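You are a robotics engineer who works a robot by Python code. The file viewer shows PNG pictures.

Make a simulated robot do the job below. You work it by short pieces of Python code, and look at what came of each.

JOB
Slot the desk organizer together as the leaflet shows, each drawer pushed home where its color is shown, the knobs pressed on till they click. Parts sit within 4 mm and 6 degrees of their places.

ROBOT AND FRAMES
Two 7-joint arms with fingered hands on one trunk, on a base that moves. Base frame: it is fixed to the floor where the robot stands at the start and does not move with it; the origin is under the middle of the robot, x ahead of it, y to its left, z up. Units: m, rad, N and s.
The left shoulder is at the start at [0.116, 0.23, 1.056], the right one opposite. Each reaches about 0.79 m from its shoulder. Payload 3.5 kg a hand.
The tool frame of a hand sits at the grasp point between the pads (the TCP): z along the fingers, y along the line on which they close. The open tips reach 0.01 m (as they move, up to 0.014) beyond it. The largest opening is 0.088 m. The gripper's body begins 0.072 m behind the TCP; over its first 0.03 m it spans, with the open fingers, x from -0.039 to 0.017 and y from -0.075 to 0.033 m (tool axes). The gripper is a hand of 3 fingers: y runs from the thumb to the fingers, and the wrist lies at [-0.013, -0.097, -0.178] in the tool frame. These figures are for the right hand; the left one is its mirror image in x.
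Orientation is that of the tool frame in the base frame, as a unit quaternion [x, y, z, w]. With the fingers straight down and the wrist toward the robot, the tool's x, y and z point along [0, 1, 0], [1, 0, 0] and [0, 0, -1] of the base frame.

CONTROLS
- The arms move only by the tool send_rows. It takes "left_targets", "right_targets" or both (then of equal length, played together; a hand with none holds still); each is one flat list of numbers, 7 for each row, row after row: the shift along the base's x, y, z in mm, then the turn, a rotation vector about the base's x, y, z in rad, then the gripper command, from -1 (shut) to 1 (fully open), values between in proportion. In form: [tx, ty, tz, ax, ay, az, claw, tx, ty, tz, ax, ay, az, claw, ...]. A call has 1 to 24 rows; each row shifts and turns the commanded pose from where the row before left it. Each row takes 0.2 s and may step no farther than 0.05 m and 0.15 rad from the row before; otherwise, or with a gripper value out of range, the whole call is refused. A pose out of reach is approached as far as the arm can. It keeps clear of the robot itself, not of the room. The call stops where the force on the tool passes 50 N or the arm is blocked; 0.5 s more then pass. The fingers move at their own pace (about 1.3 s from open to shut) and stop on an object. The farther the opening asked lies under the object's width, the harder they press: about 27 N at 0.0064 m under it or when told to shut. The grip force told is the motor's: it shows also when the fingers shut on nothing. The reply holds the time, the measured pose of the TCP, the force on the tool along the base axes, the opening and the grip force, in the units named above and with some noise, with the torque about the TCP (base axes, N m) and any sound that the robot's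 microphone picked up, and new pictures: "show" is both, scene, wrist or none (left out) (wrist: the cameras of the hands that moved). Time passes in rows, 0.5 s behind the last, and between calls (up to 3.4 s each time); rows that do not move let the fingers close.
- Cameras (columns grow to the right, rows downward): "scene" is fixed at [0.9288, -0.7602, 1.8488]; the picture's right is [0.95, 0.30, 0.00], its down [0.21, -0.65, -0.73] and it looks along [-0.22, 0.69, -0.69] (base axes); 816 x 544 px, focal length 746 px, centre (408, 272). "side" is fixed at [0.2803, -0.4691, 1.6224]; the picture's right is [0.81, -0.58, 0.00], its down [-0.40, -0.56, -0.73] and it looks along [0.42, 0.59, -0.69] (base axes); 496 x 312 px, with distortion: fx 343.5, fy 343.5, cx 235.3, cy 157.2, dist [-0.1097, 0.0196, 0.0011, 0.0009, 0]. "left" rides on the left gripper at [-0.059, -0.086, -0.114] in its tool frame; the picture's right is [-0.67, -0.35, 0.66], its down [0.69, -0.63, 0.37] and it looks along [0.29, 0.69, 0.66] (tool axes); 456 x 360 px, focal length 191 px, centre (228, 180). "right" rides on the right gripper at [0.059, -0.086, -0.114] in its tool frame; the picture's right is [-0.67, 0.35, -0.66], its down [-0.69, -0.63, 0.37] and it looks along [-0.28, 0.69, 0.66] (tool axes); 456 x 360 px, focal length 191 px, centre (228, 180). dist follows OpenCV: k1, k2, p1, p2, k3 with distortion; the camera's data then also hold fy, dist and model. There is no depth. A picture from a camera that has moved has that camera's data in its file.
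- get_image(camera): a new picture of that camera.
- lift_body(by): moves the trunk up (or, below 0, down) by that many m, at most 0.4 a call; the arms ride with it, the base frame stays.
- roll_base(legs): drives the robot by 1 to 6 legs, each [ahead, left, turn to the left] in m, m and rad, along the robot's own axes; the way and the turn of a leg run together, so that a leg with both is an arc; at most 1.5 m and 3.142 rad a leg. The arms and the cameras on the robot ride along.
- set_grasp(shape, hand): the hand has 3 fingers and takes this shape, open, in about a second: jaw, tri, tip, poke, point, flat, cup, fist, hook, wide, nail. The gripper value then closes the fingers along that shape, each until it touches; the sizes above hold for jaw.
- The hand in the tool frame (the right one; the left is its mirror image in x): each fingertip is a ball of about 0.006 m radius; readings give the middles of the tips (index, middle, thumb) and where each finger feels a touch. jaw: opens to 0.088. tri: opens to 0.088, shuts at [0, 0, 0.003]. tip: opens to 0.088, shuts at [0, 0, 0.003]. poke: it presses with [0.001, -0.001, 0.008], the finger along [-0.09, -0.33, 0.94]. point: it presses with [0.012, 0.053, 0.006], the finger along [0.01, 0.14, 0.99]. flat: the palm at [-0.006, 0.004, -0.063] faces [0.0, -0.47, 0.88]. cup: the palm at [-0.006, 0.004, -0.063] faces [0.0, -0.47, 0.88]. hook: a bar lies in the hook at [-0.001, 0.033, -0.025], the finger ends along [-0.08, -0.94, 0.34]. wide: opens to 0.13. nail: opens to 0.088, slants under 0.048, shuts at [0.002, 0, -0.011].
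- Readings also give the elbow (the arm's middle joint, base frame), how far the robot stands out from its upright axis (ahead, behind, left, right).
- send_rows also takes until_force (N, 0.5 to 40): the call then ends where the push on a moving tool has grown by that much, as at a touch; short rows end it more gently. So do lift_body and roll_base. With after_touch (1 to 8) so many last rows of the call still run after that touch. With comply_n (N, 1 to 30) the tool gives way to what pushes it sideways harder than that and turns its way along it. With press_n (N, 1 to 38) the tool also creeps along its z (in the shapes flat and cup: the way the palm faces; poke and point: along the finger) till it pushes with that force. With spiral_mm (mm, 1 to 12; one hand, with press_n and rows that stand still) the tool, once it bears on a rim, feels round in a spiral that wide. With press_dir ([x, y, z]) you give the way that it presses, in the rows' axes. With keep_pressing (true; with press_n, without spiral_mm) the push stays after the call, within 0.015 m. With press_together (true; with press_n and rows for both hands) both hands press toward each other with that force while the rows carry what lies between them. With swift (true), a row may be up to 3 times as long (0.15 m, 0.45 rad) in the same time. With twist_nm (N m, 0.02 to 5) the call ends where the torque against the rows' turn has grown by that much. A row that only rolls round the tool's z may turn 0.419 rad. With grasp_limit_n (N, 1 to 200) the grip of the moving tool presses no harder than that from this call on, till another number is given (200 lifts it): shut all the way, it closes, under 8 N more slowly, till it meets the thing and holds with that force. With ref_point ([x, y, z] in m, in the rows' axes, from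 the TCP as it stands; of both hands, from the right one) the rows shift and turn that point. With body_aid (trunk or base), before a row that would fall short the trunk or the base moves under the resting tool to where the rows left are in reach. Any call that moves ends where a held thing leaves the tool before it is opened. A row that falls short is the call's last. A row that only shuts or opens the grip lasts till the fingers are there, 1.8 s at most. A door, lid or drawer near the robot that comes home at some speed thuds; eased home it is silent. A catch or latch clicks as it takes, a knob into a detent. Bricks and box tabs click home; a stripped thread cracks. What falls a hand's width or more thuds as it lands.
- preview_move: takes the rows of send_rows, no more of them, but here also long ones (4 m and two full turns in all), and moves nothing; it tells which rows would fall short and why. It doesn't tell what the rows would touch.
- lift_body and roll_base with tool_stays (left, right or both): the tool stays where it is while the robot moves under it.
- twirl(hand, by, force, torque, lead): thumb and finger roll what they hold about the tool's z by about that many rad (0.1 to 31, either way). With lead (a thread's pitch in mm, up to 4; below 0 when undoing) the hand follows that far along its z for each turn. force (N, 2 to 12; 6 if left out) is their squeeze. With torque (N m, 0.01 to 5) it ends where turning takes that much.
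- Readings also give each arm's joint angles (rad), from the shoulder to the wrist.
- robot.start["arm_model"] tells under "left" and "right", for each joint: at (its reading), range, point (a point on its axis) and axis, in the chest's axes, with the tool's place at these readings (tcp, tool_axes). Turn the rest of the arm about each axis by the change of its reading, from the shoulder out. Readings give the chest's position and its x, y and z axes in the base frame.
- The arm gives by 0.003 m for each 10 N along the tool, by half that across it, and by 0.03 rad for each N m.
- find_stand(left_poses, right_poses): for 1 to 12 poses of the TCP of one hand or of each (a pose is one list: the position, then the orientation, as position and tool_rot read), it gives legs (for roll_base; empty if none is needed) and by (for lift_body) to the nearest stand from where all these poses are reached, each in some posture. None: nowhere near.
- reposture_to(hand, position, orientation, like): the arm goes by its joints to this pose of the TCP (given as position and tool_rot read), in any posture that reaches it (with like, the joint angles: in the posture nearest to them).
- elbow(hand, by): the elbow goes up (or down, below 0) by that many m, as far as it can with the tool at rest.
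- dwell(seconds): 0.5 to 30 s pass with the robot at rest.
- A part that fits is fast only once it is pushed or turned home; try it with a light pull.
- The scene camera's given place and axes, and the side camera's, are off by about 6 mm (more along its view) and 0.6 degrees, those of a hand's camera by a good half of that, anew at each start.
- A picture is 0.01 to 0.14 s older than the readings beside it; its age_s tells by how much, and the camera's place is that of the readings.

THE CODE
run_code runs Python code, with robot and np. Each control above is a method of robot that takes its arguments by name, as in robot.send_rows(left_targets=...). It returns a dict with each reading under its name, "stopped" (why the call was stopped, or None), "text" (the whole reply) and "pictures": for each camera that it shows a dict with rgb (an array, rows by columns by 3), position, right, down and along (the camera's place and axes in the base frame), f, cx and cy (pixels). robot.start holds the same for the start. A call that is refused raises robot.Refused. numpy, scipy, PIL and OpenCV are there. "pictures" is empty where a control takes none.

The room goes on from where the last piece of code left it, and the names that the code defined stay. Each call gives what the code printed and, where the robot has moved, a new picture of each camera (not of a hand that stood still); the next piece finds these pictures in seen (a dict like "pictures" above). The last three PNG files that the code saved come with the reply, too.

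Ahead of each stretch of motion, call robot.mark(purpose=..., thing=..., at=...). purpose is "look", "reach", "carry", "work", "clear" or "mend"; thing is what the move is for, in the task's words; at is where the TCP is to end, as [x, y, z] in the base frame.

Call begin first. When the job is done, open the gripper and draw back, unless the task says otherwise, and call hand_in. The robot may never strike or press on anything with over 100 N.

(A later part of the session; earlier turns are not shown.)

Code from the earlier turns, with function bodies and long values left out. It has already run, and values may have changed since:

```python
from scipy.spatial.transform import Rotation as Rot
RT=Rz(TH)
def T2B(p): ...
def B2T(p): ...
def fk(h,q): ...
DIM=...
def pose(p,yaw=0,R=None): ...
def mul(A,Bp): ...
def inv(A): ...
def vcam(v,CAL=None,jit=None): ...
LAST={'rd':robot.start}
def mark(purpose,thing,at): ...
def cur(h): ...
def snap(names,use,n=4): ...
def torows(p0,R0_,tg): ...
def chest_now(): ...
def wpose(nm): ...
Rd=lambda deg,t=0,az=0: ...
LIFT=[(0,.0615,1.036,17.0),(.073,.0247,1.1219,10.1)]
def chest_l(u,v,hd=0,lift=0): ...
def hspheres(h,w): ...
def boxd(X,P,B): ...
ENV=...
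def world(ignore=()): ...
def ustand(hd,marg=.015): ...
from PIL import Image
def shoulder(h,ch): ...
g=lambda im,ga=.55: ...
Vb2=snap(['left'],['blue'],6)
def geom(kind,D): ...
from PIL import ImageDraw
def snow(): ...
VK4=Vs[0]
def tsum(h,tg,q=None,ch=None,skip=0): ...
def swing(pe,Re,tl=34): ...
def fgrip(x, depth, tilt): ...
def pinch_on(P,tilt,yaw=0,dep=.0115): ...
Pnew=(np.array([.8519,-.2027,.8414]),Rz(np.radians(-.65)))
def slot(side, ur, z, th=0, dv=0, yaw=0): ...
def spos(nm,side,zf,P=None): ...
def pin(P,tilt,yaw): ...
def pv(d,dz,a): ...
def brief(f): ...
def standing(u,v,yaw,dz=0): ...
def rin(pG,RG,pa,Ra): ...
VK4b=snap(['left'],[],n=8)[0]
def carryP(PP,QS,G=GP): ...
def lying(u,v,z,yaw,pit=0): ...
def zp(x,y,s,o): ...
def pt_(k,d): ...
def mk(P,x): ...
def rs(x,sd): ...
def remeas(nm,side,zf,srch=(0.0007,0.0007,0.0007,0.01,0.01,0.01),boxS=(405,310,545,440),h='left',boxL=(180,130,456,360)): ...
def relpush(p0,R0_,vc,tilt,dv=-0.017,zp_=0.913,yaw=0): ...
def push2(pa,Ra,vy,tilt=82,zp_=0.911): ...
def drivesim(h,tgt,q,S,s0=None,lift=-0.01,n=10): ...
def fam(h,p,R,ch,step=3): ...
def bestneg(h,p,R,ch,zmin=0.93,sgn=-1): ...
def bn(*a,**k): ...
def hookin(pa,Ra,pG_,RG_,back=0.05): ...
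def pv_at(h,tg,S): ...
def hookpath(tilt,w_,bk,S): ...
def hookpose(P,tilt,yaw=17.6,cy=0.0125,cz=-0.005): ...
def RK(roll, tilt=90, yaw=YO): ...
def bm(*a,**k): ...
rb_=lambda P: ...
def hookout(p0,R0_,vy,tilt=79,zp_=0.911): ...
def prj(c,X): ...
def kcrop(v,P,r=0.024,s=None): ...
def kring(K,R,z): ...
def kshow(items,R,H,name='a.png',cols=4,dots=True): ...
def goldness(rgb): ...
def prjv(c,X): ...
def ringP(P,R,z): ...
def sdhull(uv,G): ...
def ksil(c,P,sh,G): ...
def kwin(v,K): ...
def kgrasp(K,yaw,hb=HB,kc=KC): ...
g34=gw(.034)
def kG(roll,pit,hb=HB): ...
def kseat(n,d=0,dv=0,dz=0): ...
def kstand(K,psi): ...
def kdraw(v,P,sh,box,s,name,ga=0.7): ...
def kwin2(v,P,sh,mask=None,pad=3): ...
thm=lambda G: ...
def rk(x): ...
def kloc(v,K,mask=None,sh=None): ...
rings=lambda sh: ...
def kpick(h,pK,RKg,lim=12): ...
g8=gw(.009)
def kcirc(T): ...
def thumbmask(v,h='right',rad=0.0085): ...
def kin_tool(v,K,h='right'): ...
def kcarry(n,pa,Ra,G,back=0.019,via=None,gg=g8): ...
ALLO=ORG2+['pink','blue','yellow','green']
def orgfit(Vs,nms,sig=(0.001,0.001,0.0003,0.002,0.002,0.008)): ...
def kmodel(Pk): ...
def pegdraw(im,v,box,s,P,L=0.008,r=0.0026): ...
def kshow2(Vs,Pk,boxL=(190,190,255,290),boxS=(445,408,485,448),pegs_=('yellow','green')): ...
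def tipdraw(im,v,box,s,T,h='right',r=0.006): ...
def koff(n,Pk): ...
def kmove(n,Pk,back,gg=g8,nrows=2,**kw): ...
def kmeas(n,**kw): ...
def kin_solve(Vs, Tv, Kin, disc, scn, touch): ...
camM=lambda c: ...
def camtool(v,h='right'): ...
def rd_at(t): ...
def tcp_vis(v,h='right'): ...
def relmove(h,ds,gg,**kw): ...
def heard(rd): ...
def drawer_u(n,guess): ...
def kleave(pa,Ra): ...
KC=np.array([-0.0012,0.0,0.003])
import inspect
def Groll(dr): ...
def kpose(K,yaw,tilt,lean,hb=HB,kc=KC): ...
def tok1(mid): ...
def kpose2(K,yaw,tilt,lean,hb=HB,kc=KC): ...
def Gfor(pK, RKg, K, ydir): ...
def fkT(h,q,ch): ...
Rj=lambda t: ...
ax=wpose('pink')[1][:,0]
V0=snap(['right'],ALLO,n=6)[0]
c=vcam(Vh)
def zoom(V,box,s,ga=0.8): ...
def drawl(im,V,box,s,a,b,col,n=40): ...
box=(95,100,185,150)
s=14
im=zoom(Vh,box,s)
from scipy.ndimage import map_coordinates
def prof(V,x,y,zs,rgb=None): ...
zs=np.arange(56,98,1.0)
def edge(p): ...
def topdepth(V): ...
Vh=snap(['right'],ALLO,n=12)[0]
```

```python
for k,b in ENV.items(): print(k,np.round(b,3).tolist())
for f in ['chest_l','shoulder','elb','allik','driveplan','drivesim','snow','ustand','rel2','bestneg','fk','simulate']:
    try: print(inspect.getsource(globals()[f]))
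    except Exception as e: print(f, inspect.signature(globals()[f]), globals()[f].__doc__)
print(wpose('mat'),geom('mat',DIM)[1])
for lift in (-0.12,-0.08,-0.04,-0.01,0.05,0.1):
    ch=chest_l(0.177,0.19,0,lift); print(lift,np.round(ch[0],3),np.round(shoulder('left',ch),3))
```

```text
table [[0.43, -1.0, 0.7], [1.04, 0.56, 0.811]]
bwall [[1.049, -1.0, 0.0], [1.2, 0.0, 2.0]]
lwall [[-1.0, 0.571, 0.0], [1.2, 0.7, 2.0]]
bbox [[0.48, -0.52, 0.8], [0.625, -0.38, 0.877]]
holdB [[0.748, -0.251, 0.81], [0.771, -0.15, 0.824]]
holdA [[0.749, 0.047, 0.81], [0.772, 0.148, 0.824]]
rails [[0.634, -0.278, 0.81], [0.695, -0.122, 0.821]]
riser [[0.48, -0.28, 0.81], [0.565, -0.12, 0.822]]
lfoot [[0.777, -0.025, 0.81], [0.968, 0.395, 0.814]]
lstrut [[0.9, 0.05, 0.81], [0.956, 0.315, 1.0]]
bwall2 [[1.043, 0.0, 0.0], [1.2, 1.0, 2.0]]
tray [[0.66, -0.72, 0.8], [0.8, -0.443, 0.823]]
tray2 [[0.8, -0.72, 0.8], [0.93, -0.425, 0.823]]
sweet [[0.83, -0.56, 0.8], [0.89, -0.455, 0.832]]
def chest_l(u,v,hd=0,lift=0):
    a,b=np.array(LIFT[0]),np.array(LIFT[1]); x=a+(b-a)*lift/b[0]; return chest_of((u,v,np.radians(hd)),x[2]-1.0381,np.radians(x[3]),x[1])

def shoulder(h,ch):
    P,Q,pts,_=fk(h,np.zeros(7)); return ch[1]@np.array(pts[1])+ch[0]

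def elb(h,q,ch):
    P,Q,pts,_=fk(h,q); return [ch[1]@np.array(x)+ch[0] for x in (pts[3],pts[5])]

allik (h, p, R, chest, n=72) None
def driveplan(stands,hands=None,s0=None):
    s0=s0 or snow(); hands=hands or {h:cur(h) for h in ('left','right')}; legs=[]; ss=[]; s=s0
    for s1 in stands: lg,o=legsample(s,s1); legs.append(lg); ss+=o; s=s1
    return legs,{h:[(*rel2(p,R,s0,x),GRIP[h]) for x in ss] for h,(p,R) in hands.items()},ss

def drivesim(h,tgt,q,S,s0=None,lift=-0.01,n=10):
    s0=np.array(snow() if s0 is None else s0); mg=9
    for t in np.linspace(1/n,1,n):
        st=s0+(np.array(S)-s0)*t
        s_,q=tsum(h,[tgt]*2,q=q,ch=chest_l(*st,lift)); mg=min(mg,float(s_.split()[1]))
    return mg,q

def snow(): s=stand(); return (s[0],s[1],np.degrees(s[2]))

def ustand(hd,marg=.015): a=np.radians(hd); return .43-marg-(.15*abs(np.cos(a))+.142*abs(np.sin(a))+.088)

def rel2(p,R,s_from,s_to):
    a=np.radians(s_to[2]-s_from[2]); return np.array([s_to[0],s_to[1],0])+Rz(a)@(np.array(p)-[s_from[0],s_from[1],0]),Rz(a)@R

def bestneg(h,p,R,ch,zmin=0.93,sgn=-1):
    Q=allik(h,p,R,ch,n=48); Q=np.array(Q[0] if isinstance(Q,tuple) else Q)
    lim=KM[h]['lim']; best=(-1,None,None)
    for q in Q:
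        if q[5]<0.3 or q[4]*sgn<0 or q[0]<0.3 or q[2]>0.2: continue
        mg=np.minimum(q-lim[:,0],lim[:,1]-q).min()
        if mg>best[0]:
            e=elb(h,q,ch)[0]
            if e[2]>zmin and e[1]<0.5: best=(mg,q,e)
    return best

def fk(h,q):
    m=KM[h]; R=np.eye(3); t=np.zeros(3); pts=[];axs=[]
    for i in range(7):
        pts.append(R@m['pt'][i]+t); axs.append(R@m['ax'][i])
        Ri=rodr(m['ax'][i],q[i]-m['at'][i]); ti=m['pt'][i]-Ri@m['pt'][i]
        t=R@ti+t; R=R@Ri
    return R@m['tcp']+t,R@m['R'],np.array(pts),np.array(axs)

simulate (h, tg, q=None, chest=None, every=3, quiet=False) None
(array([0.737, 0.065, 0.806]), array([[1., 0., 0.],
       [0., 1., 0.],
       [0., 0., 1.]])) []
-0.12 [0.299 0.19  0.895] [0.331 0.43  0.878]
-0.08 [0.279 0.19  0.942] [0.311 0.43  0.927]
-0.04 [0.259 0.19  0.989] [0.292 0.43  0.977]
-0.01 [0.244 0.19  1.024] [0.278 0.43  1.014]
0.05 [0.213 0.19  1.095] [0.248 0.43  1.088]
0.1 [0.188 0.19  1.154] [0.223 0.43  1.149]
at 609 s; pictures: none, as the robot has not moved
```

```python
Vs_=snap(['scene'],[],n=12)[0]
box=(530,150,620,360); s=5
im=zoom(Vs_,box,s,ga=0.6); d_=ImageDraw.Draw(im)
def dl(a,b,col,n=40,V=Vs_):
    X=np.array(a)+np.linspace(0,1,n)[:,None]*(np.array(b)-np.array(a))
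    for u_,w_ in prjv(vcam(V),X): x,y=(u_+.5-box[0])*s,(w_+.5-box[1])*s; d_.ellipse([x-1,y-1,x+1,y+1],fill=col)
dl((0.968,-0.025,0.814),(0.968,0.395,0.814),'red'); dl((1.0,-0.05,0.8107),(1.0,0.5,0.8107),'cyan'); dl((1.015,-0.05,0.806),(1.015,0.55,0.806),'yellow'); dl((1.0435,-0.05,0.806),(1.0435,0.55,0.806),'magenta')
im.save('a.png')
zoom(Vs_,(555,210,600,255),20,ga=0.55).save('b.png')
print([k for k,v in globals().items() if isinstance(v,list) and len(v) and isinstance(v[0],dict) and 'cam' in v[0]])
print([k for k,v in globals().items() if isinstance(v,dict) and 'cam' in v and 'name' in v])
print(Vs_.keys())
```

```text
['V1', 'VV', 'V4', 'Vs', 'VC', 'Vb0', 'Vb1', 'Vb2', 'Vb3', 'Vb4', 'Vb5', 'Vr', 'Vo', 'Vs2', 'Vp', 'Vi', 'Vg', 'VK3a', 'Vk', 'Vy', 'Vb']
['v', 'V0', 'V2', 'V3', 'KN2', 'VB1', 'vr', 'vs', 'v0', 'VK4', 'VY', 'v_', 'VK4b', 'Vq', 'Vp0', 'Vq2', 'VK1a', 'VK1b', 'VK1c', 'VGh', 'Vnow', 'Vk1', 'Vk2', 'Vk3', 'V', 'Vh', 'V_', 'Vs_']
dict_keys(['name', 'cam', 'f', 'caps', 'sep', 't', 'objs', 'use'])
at 609 s; pictures: a.png, b.png
```

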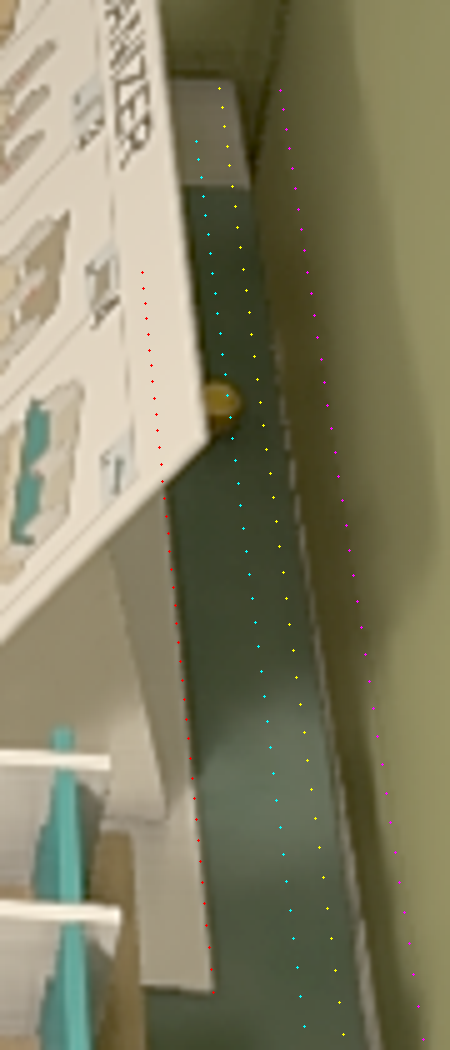

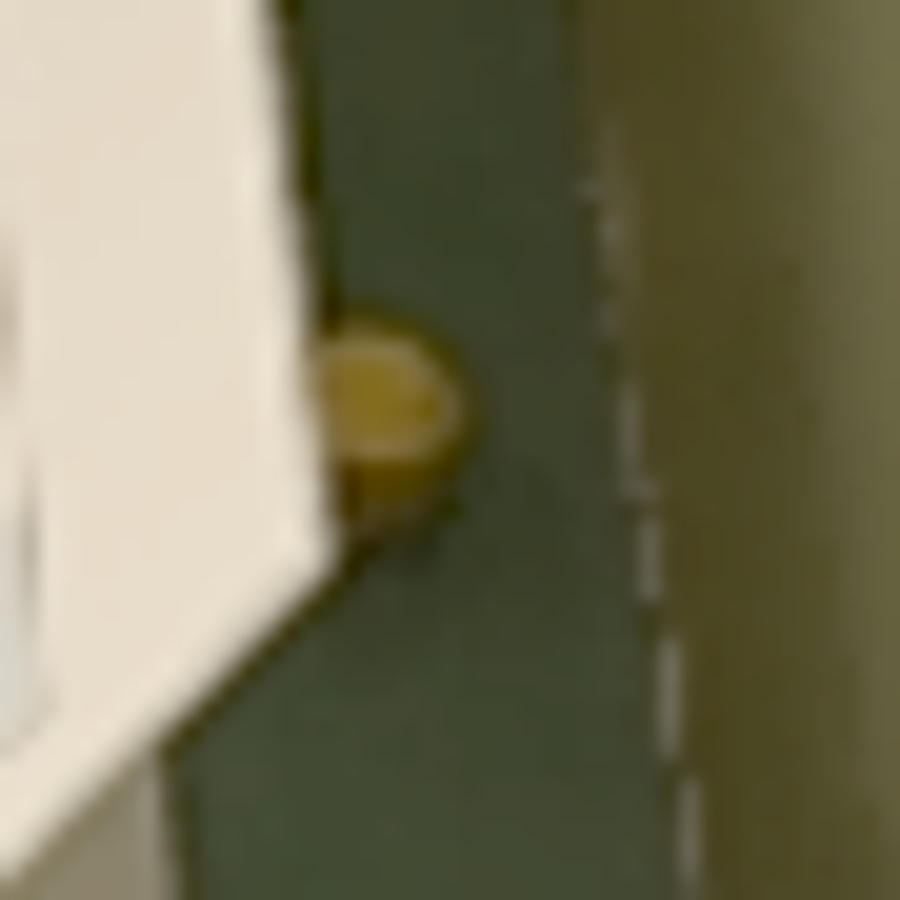

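```python
L_=[]
for k in ['VK4','VK4b','VB1','Vb0','Vb1','Vb2','Vb3','Vb4','Vb5','KN2','VY']:
    x=globals()[k]; 
    for v_ in (x if isinstance(x,list) else [x]):
        if v_['name']=='left': c=vcam(v_); print(k,v_['name'],v_['t'],np.round(B2T(c['position']),3),np.round(RT.T@np.array(c['along']),2)); L_.append((k,v_))
tiles=[np.clip(g(v_['cam']['rgb'],0.6),0,255).astype('uint8') for k,v_ in L_[:9]]
while len(tiles)%3: tiles.append(np.zeros_like(tiles[0]))
Image.fromarray(np.vstack([np.hstack(tiles[i:i+3]) for i in range(0,len(tiles),3)])).save('a.png')
```

```text
VK4 left 402.6 [ 1.011 -0.206  1.042] [-0.16  0.7  -0.7 ]
VK4b left 463.3 [ 1.012 -0.326  1.043] [-0.1   0.7  -0.71]
VB1 left 55.6 [0.7   0.312 1.033] [ 0.02  0.69 -0.72]
Vb0 left 362.3 [0.7   0.485 1.063] [ 0.47 -0.4  -0.79]
Vb1 left 364.9 [0.82  0.506 1.063] [ 0.46 -0.4  -0.79]
Vb2 left 366.9 [0.839 0.499 1.01 ] [ 0.46 -0.6  -0.65]
Vb3 left 368.6 [0.839 0.499 1.009] [ 0.46 -0.6  -0.65]
Vb4 left 368.6 [0.839 0.499 1.009] [ 0.46 -0.6  -0.65]
Vb5 left 369.7 [0.839 0.499 1.009] [ 0.46 -0.6  -0.65]
KN2 left 34.0 [0.59  0.418 0.974] [ 0.58 -0.7  -0.42]
VY left 446.8 [ 0.719 -0.216  0.984] [ 0.35 -0.28 -0.89]
at 609 s; pictures: a.png
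```

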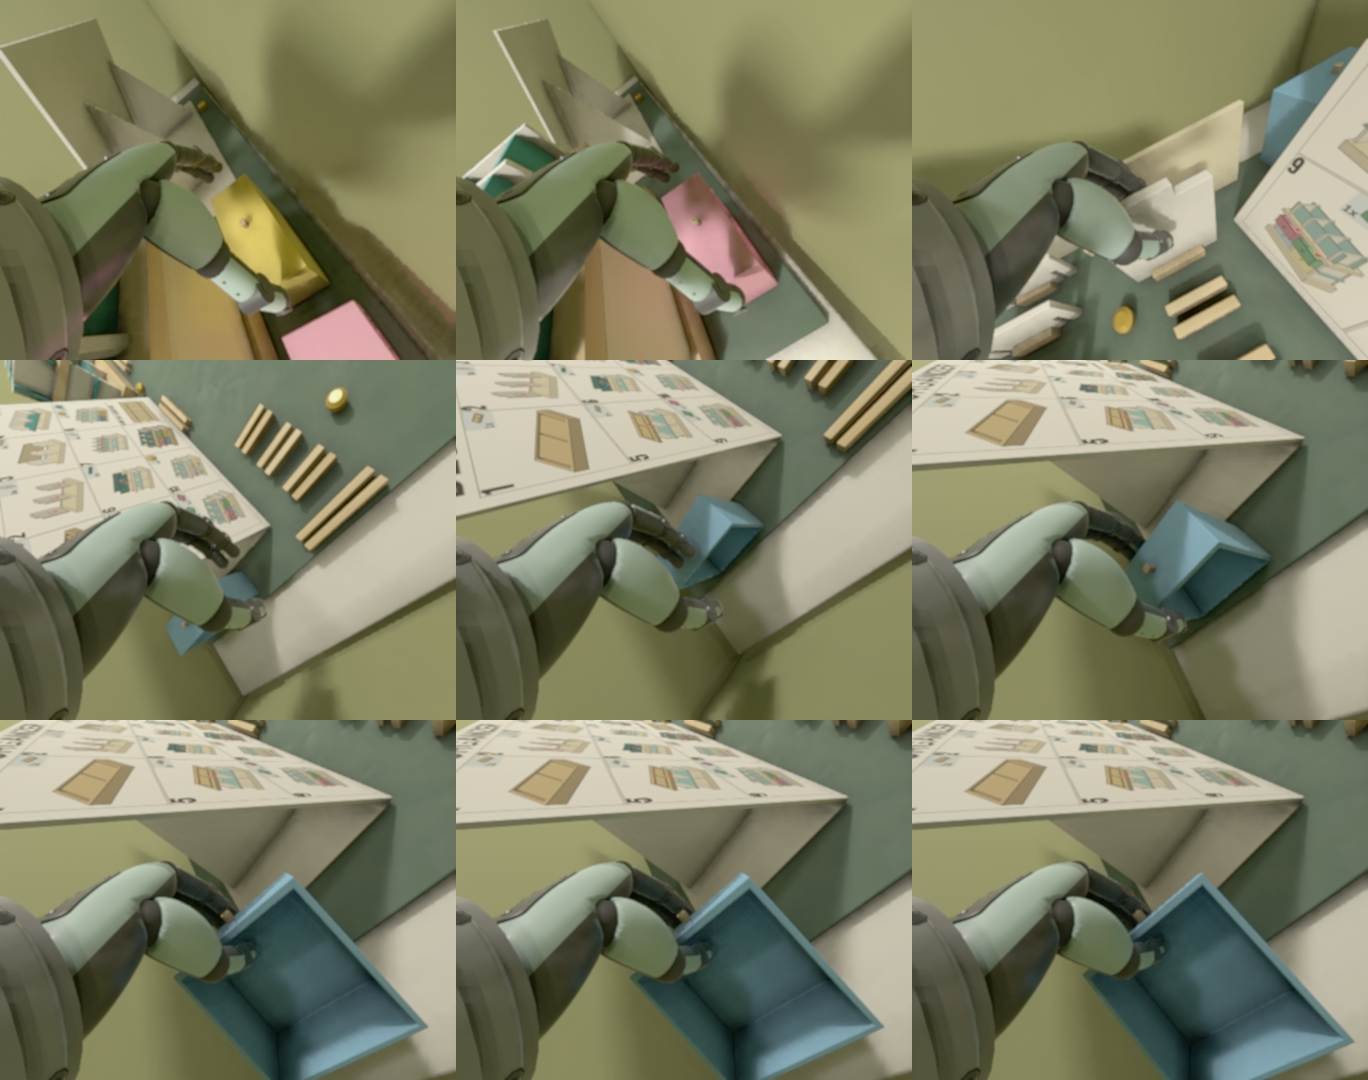

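```python
PL,BL=world()['leaf']; nL=PL[1][:,0]; print(PL[0],nL)
def ray(V,uv):
    c=vcam(V); o=B2T(c['position']); d=RT.T@(np.array(c['along'])+np.array(c['right'])*(uv[0]-c['cx'])/c['f']+np.array(c['down'])*(uv[1]-c['cy'])/c['f']); return o,d
def hit(V,uv,n,p0):
    o,d=ray(V,uv); return o+d*((np.array(p0)-o)@n)/(d@n)
print('near apex',hit(VK4,(87,105),nL,PL[0]+nL*0.0015*np.sign(nL[0])),'far apex',hit(VK4,(110,61),nL,PL[0]+nL*0.0015*np.sign(nL[0])))
print('near apex',hit(VK4b,(545-456,82),nL,PL[0]),'far apex',hit(VK4b,(561-456,57),nL,PL[0]))
Vb2l=[v_ for v_ in Vb2 if v_['name']=='left'][0]
print('rear edge on v=0.313',hit(Vb2l,(138,103),np.array([0,1.,0]),(0,0.313,0)),hit(Vb2l,(200,152),np.array([0,1.,0]),(0,0.313,0)))
def ovl(V,box,s,name):
    im=zoom(V,box,s,ga=0.6); d_=ImageDraw.Draw(im)
    def dl(a,b,col,n=50):
        X=np.array(a)+np.linspace(0,1,n)[:,None]*(np.array(b)-np.array(a))
        for u_,w_ in prjv(vcam(V),X): x,y=(u_+.5-box[0])*s,(w_+.5-box[1])*s; d_.ellipse([x-1,y-1,x+1,y+1],fill=col)
    for v_ in (0.06,0.313):
        dl((0.955,v_,0.814),(0.875,v_,0.978),'red'); dl((0.955,v_,0.814),(0.782,v_,0.814),'red')
    dl((0.968,-0.025,0.814),(0.968,0.395,0.814),'yellow'); dl((0.777,0.395,0.814),(0.968,0.395,0.814),'yellow'); dl((0.777,0.397,0.81),(0.929,0.397,1.073),'cyan'); dl((1.023,0,0.8107),(1.023,0.46,0.8107),'magenta'); dl((1.0435,0.572,0.7),(1.0435,0.572,1.1),'white')
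    dl((0.992,0.3046,0.8107),(0.992,0.3046,0.827),'blue',5)
    im.save(name)
ovl(VK4,(0,0,260,180),4,'a.png'); ovl(Vb2l,(100,40,420,330),3,'b.png')
```

```text
[0.8535 0.187  0.941 ] [ 0.866  0.    -0.5  ]
near apex [0.898  0.0613 1.015 ] far apex [0.8966 0.337  1.0126]
near apex [0.8942 0.0714 1.0116] far apex [0.8908 0.36   1.0055]
rear edge on v=0.313 [0.915  0.313  0.9678] [0.9463 0.313  0.8826]
at 609 s; pictures: a.png, b.png
```

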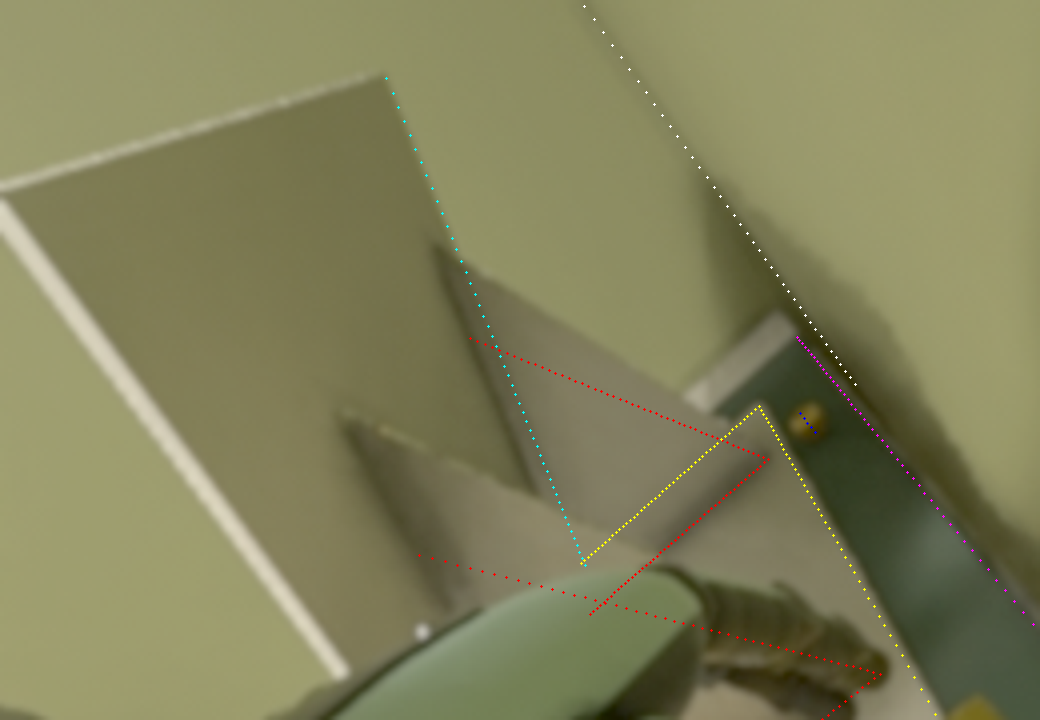

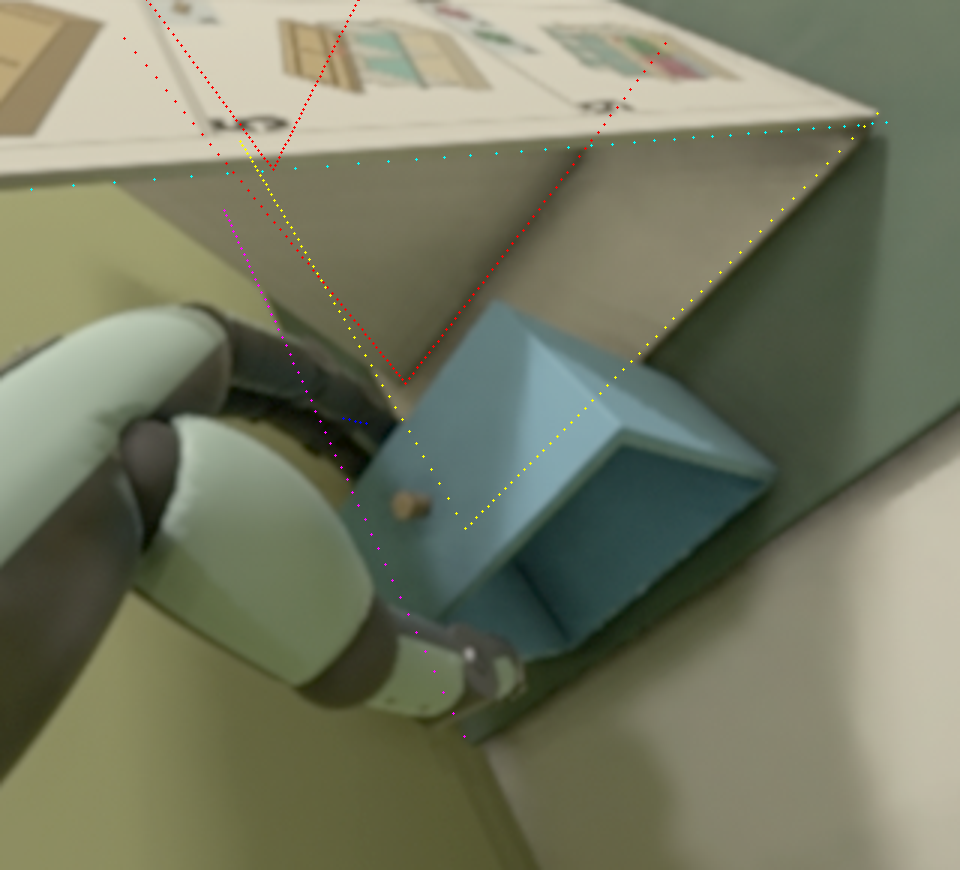

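```python
from scipy.optimize import minimize, differential_evolution
K4=np.array([0.992,0.3046])
_,_,pts0,_=fk('left',np.zeros(7)); print(np.round(pts0,3)); 
LU=np.linalg.norm(pts0[3]-pts0[1]); LF=np.linalg.norm(pts0[5]-pts0[3]); print(LU,LF)
def tri_d(X):
    # distance to the left strut (triangle in the plane v=0.313, 3 mm thick)
    T=np.array([[0.782,0.814],[0.965,0.814],[0.898,1.017]]); P=X[:,[0,2]]; dm=np.full(len(X),9.); ins=np.ones(len(X),bool)
    for i in range(3):
        a,b=T[i],T[(i+1)%3]; e=b-a; t=np.clip((P-a)@e/(e@e),0,1); dm=np.minimum(dm,np.linalg.norm(P-a-t[:,None]*e,axis=1)); ins&=(e[0]*(P[:,1]-a[1])-e[1]*(P[:,0]-a[0]))>=0
    dm[ins]=0; return np.hypot(dm,np.clip(np.abs(X[:,1]-0.313)-0.002,0,None))
IL=(pose((0,0,0)))
def env_d(X):
    return {'leaf':boxd(X,PL,BL),'strut':tri_d(X),'foot':boxd(X,IL,np.array([ENV['lfoot']],float)),'bwall':1.0435-X[:,0],'lwall':0.572-X[:,1],'table':boxd(X,IL,np.array([[[0.43,-1,0.7],[1.023,0.56,0.8107]]]))}
def hs2(h,w):
    X,r,L=hspheres(h,w); X=X.copy(); r=r.copy()
    fing=np.array([l in('idx','mid') for l in L]); far=fing&(X[:,2]<-0.002)
    X[far,1]+=0.004*np.clip((-X[far,2]+0.003)/0.01,0,1)*np.clip((X[far,2]+0.066)/0.03,0,1)
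    return X,r,np.array(L)
HX,Hr,HL=hs2('left',0.028)
WT=np.array([0.013,-0.097,-0.178])
def elbow_pt(S,W,sw):
    d=W-S; D=np.linalg.norm(d); e=d/D; Dc=min(D,LU+LF-1e-4); a=(LU**2-LF**2+Dc**2)/(2*Dc); hgt=np.sqrt(max(LU**2-a*a,0))
    up=np.array([0,0,1.])-e*e[2]; up/=np.linalg.norm(up); sd=np.cross(up,e)
    return S+e*a+hgt*(np.cos(sw)*up+np.sin(sw)*sd),D
def arm_pts(S,E,W):
    t=np.linspace(0,1,12)[:,None]
    return np.vstack([S+(E-S)*t,E+(W-E)*t]),np.r_[np.linspace(0.06,0.048,12),np.linspace(0.046,0.040,12)]
def base_ok(u,v,hd):
    a=np.radians(hd); eu=.15*abs(np.cos(a))+.142*abs(np.sin(a))+.088; ev=.15*abs(np.sin(a))+.142*abs(np.cos(a))+.088
    return 0.43-u-eu,0.555-v-ev
def k4pose(yaw,ax_,ay_,hb=None):
    # knob axis in the tool = (ax_,ay_,.)
    a=np.array([ax_,ay_,np.sqrt(1-ax_**2-ay_**2)]); R0=Rd(yaw); rv=np.cross(a,[0,0,1.]); s=np.linalg.norm(rv)
    Q=Rot.from_rotvec(rv/s*np.arcsin(s)).as_matrix() if s>1e-9 else np.eye(3); R=R0@Q
    kc=KC*[-1,1,1]
    if hb is None:
        tips=np.array([[-0.005,0.012,0.003],[0.009,0.012,0.003],[0,-0.02,0.002],[-0.005,0.02,0.003],[0.009,0.02,0.003]]); hb=max(0.009,0.0072-((tips-kc)@R.T)[:,2].min())
    return np.array([*K4,0.8107+hb])-R@kc,R,hb
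def score(x,ax_lim,verbose=False):
    yaw,ax_,ay_,v0,hd,lift,sw=x; u0=ustand(hd,0.015)
    p,R,hb=k4pose(yaw,ax_,ay_); W=p+R@WT; S=shoulder('left',chest_l(u0,v0,hd,lift)); E,D=elbow_pt(S,W,sw)
    XA,rA=arm_pts(S,E,W); XH=HX@R.T+p
    dA={k:(d-rA).min() for k,d in env_d(XA).items()}; dH=env_d(XH); tipm=HX[:,2]>-0.015
    dHs={k:(d-Hr)[~tipm if k=='table' else slice(None)].min() for k,d in dH.items()}
    m=min(min(dA.values()),min(dHs.values()),(0.590-D)+0.012,base_ok(u0,v0,hd)[1]-0.005,0.572-S[1]-0.10)
    if verbose: print('yaw %.0f a(%.2f %.2f) hb %.1f stand (%.3f %.3f %.0f) lift %.3f sw %.0f D %.3f'%(yaw,ax_,ay_,hb*1e3,u0,v0,hd,lift,np.degrees(sw),D),'W',W.round(3),'E',E.round(3),'\n    arm',{k:round(float(v)*1e3) for k,v in dA.items() if v<0.04},'hand',{k:round(float(v)*1e3) for k,v in dHs.items() if v<0.04})
    return m
for axl,ayl in ((0.28,0.12),(0.28,0.2),(0.35,0.3),(0.45,0.15),(0.6,0.1)):
    s=differential_evolution(lambda x:-score(x,axl),[(-150,30),(-axl,axl),(-ayl,ayl),(0.0,0.32),(-100,10),(-0.11,0.1),(-1.5,1.5)],seed=1,maxiter=60,popsize=14,tol=1e-3,polish=False)
    print(axl,ayl,'best %.1f'%(-s.fun*1e3)); score(s.x,axl,True)
```

```text
[[ 0.036  0.173  0.   ]
 [ 0.036  0.24   0.   ]
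 [ 0.036  0.24  -0.09 ]
 [ 0.066  0.24  -0.301]
 [ 0.037  0.24  -0.392]
 [ 0.038  0.24  -0.587]
 [ 0.038  0.24  -0.642]]
0.3025233042129257 0.2873643337509861
0.28 0.12 best 1.4
yaw -42 a(0.28 -0.12) hb 9.0 stand (0.125 0.260 -31) lift -0.110 sw 82 D 0.576 W [0.944 0.428 0.977] E [0.662 0.473 0.944] 
    arm {'leaf': 1, 'table': 30} hand {'leaf': 11, 'strut': 5, 'foot': 3, 'bwall': 3, 'table': 18}
0.28 0.2 best 4.8
yaw -53 a(0.21 -0.20) hb 10.0 stand (0.124 0.255 -33) lift -0.109 sw 79 D 0.580 W [0.95  0.437 0.972] E [0.665 0.459 0.943] 
    arm {'leaf': 5, 'table': 30} hand {'leaf': 15, 'strut': 8, 'foot': 5, 'bwall': 9, 'table': 17}
0.35 0.3 best 12.8
yaw -80 a(-0.19 -0.30) hb 12.4 stand (0.127 0.251 -29) lift -0.108 sw 83 D 0.581 W [0.946 0.445 0.966] E [0.661 0.469 0.937] 
    arm {'leaf': 13, 'table': 33} hand {'leaf': 32, 'strut': 13, 'foot': 13, 'bwall': 35, 'table': 15}
0.45 0.15 best 1.6
yaw -91 a(-0.35 -0.15) hb 9.7 stand (0.128 0.261 -28) lift -0.110 sw 82 D 0.579 W [0.944 0.429 0.977] E [0.662 0.472 0.943] 
    arm {'leaf': 2, 'table': 32} hand {'leaf': 19, 'strut': 2, 'foot': 12, 'bwall': 38, 'table': 16}
0.6 0.1 best -0.5
yaw -19 a(0.45 -0.10) hb 9.6 stand (0.134 0.231 -23) lift -0.085 sw 73 D 0.564 W [0.915 0.427 0.966] E [0.636 0.495 0.97 ] 
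    arm {'leaf': -1, 'lwall': 29} hand {'leaf': 1, 'strut': -1, 'foot': 1, 'bwall': -1, 'table': 18}
at 609 s; pictures: none, as the robot has not moved
```

```python
Vs2_=snap(['scene','side'],[],n=8)
ch=chest_now()
def armov(V,h,box,s,name):
    im=zoom(V,box,s,ga=0.8); d_=ImageDraw.Draw(im); c=vcam(V); q=np.array(LAST['rd'][h+'_joint angles'])
    P,Rm,pts,_=fk(h,q); X=pts@ch[1].T+ch[0]; S,E,W=X[1],X[3],X[5]
    for Xc,rs in [(W,(0.048,0.04)),(E,(0.048,0.04)),(S,(0.06,))]+[(W+(E-W)*t,(0.04,0.03)) for t in (0.3,0.6)]:
        uv=prjv(c,[Xc])[0]; dep=(T2B(Xc)-np.array(c['position']))@np.array(c['along'])
        for r_,col in zip(rs,('red','yellow')):
            rp=r_/dep*c['f']*s; x,y=(uv[0]+.5-box[0])*s,(uv[1]+.5-box[1])*s; d_.ellipse([x-rp,y-rp,x+rp,y+rp],outline=col)
    im.save(name)
armov(Vs2_[0],'left',(300,0,560,180),4,'a.png'); armov(Vs2_[0],'right',(90,310,490,510),3,'b.png'); armov(Vs2_[1],'left',(50,0,220,120),6,'c.png')
```

```text
at 609 s; pictures: a.png, b.png, c.png
```

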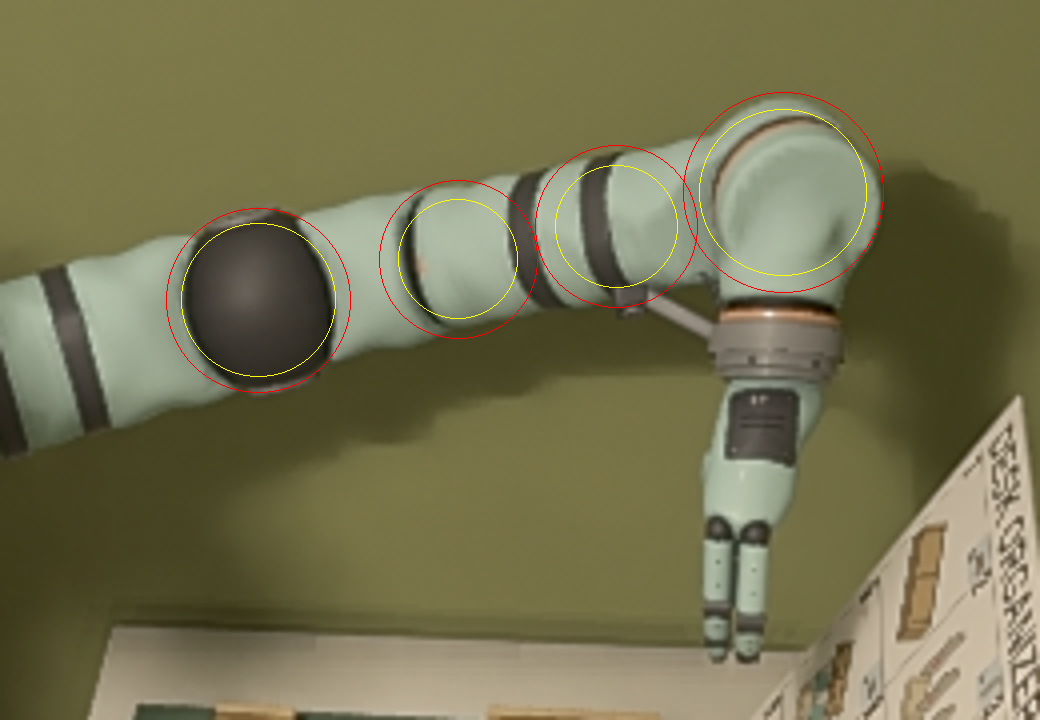

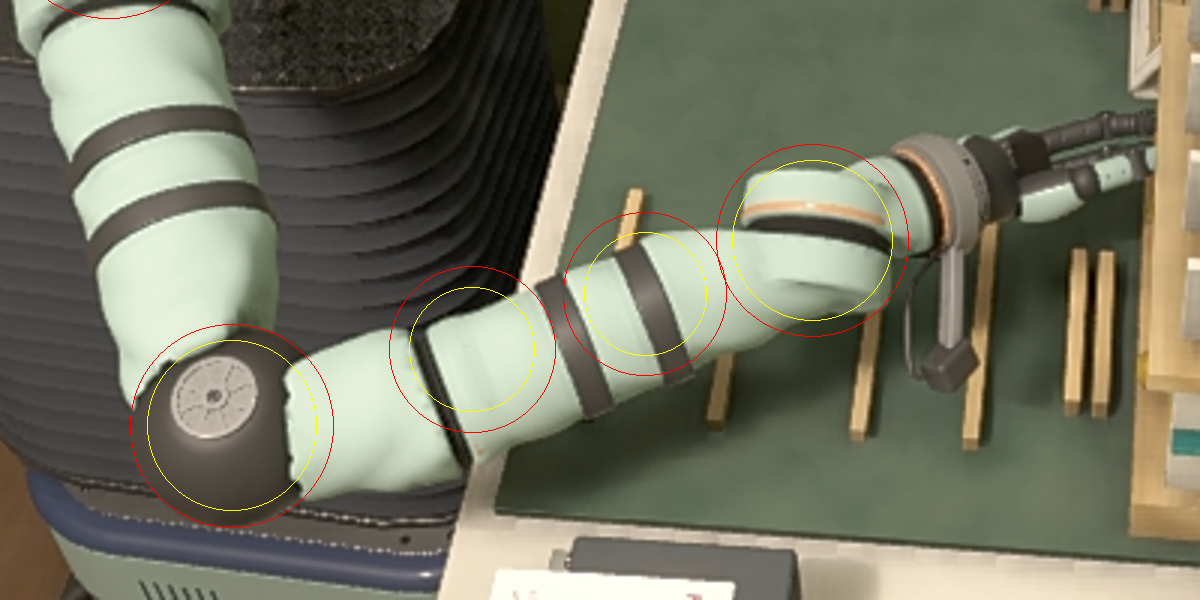

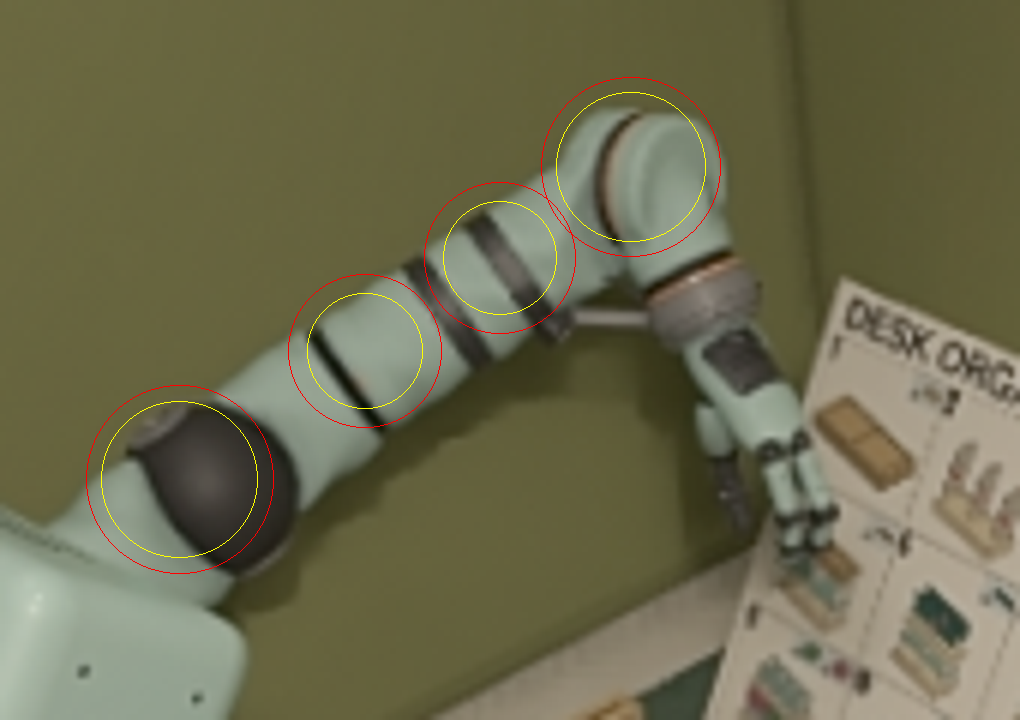

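```python
def arm_pts2(S,E,W):
    e=(W-S)/np.linalg.norm(W-S); o=(E-S)-e*((E-S)@e); o/=np.linalg.norm(o)
    f=(W-E)/np.linalg.norm(W-E); fo=o-f*(o@f); fo/=np.linalg.norm(fo); F0=E-0.029*fo
    a=(E-S)/np.linalg.norm(E-S); ao=o-a*(o@a); ao/=np.linalg.norm(ao); U1=E-0.03*ao
    t=np.linspace(0,1,10)[:,None]; t2=np.linspace(0.1,1,24)[:,None]
    return np.vstack([S+(U1-S)*t,[E],F0+(W-F0)*t2,[W]]),np.r_[np.linspace(0.06,0.046,10),0.048,np.full(24,0.037),0.045]
Hr=np.where(HL=='wrist',Hr-0.003,Hr)
TIPS=np.array([[-0.005,0.012,0.003],[0.009,0.012,0.003],[0,-0.013,0.002]])
def score2(x,spread,verbose=False,Dmax=0.578):
    yaw,ax_,ay_,v0,hd,lift,sw=x; u0=ustand(hd,0.012)
    p,R,hb=k4pose(yaw,ax_,ay_); W=p+R@WT; S=shoulder('left',chest_l(u0,v0,hd,lift)); E,D=elbow_pt(S,W,sw)
    XA,rA=arm_pts2(S,E,W); XH=HX@R.T+p; hts=(TIPS@R.T+p)[:,2]-0.8107
    dA={k:(d-rA).min() for k,d in env_d(XA).items()}; dH=env_d(XH); tipm=HX[:,2]>-0.015
    dHs={k:(d-Hr)[~tipm if k=='table' else slice(None)].min() for k,d in dH.items()}; dHs['foot']+=0.004; dHs['table']+=0.005
    m=min(min(dA.values()),min(dHs.values()),base_ok(u0,v0,hd)[1]-0.005,0.572-S[1]-0.10)-3*max(0,D-Dmax)-10*max(0,hts.max()-spread)
    if verbose: print('yaw %.0f a(%.2f %.2f) hb %.1f tips %s stand (%.3f %.3f %.0f) lift %.3f sw %.0f D %.3f'%(yaw,ax_,ay_,hb*1e3,np.round(hts*1e3,1),u0,v0,hd,lift,np.degrees(sw),D),'W',W.round(3),'E',E.round(3),'S',S.round(3),'\n    arm',{k:round(float(v)*1e3) for k,v in dA.items() if v<0.04},'hand',{k:round(float(v)*1e3) for k,v in dHs.items() if v<0.04})
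    return m
SOL={}
for sp in (0.012,0.013,0.014,0.015,0.016):
    s=differential_evolution(lambda x:-score2(x,sp),[(-120,-20),(-0.35,0.35),(-0.35,0),(0.1,0.32),(-60,10),(-0.12,0.0),(0,1.7)],seed=2,maxiter=70,popsize=14,tol=1e-3,polish=False)
    print(sp,'best %.1f'%(-s.fun*1e3)); score2(s.x,sp,True); SOL[sp]=s.x
```

```text
0.012 best -0.1
yaw -37 a(0.33 -0.08) hb 9.0 tips [12.   7.3  9.3] stand (0.130 0.265 -29) lift -0.119 sw 96 D 0.574 W [0.945 0.427 0.978] E [0.668 0.482 0.923] S [0.38  0.401 0.879] 
    arm {'leaf': 0, 'table': 18} hand {'leaf': 12, 'strut': 4, 'foot': 6, 'bwall': 0, 'table': 24}
0.013 best 5.7
yaw -46 a(0.24 -0.17) hb 9.4 tips [13.   9.6  8.4] stand (0.133 0.262 -26) lift -0.120 sw 94 D 0.574 W [0.941 0.432 0.973] E [0.664 0.491 0.923] S [0.376 0.411 0.879] 
    arm {'leaf': 6, 'lwall': 33, 'table': 18} hand {'leaf': 10, 'strut': 6, 'foot': 7, 'bwall': 6, 'table': 22}
0.014 best 7.9
yaw -52 a(0.18 -0.21) hb 10.3 tips [14.  11.4  8.7] stand (0.132 0.259 -27) lift -0.120 sw 93 D 0.573 W [0.943 0.435 0.972] E [0.665 0.488 0.922] S [0.378 0.402 0.878] 
    arm {'leaf': 8, 'lwall': 36, 'table': 17} hand {'leaf': 11, 'strut': 8, 'foot': 8, 'bwall': 10, 'table': 22}
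0.015 best 11.2
yaw -63 a(0.00 -0.27) hb 11.7 tips [15.  15.   9.1] stand (0.135 0.260 -24) lift -0.120 sw 88 D 0.572 W [0.938 0.437 0.97 ] E [0.66  0.499 0.928] S [0.373 0.417 0.878] 
    arm {'leaf': 11, 'lwall': 25, 'table': 19} hand {'leaf': 14, 'strut': 12, 'foot': 11, 'bwall': 21, 'table': 21}
0.016 best 13.1
yaw -68 a(-0.04 -0.29) hb 12.1 tips [15.4 16.   9.2] stand (0.133 0.256 -26) lift -0.120 sw 89 D 0.575 W [0.943 0.442 0.968] E [0.662 0.49  0.926] S [0.375 0.407 0.879] 
    arm {'leaf': 13, 'lwall': 34, 'table': 18} hand {'leaf': 19, 'strut': 14, 'foot': 13, 'bwall': 25, 'table': 21}
at 609 s; pictures: none, as the robot has not moved
```

```python
ch=chest_now(); print(ch[0],LIFT,snow()); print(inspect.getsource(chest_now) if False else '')
for h in ('left','right'):
    q=np.array(LAST['rd'][h+'_joint angles']); P,Rm,pts,_=fk(h,q); X=pts@ch[1].T+ch[0]
    print(h,'S',X[1].round(3),'E',X[3].round(3),'W',X[5].round(3),'D',np.linalg.norm(X[5]-X[1]).round(3),'tcp',(ch[1]@P+ch[0]).round(3),cur(h)[0].round(3),'E read',B2T(LAST['rd'][h+'_elbow']).round(3))
c2=chest_l(*snow(),-0.01); print(c2[0],shoulder('left',c2))
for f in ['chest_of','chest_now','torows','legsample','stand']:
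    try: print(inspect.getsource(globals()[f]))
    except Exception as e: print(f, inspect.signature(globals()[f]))
def pv_ch(h,tg,chN,full=False):
    T=mul(chest_now(),inv(chN)); t2=[mul(T,(t[0],t[1]))+(t[2],) for t in tg]
    tx=robot.preview_move(**{h+'_targets':list(np.array(torows(*cur(h),t2),float).ravel())})['text']
    return tx if full else tx.split('\n')[0][:230]
pl,Rl=cur('left'); S=shoulder('left',ch); W=pl+Rl@WT; e=(W-S)/np.linalg.norm(W-S); print(np.linalg.norm(W-S))
for D in (0.57,0.58,0.585,0.59,0.595,0.60,0.61):
    print(D,pv_ch('left',[(S+e*D-Rl@WT,Rl,g34)],ch))
```

```text
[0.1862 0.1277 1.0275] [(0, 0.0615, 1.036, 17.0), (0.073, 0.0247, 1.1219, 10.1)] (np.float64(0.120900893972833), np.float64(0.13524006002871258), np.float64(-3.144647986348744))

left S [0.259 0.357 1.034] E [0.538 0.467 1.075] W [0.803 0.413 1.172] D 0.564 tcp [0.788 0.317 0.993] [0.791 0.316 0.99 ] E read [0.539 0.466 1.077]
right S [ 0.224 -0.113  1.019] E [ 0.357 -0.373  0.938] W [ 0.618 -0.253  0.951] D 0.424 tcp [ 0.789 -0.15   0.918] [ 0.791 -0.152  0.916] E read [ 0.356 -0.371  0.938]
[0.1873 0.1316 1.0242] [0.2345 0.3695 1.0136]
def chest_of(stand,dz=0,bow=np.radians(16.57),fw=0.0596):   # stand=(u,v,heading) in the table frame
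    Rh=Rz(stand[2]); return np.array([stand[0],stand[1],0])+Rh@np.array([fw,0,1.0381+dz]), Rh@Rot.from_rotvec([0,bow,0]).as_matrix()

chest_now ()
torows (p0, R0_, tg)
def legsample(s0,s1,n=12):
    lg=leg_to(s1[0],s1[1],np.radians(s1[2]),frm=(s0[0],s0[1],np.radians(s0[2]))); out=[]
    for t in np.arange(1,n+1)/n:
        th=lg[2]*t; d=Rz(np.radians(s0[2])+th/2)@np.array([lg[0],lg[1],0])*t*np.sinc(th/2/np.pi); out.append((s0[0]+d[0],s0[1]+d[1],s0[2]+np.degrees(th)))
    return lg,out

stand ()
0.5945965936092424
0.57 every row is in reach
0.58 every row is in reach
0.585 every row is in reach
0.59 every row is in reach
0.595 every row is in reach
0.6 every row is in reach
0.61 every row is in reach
at 609 s; pictures: scene, side
```

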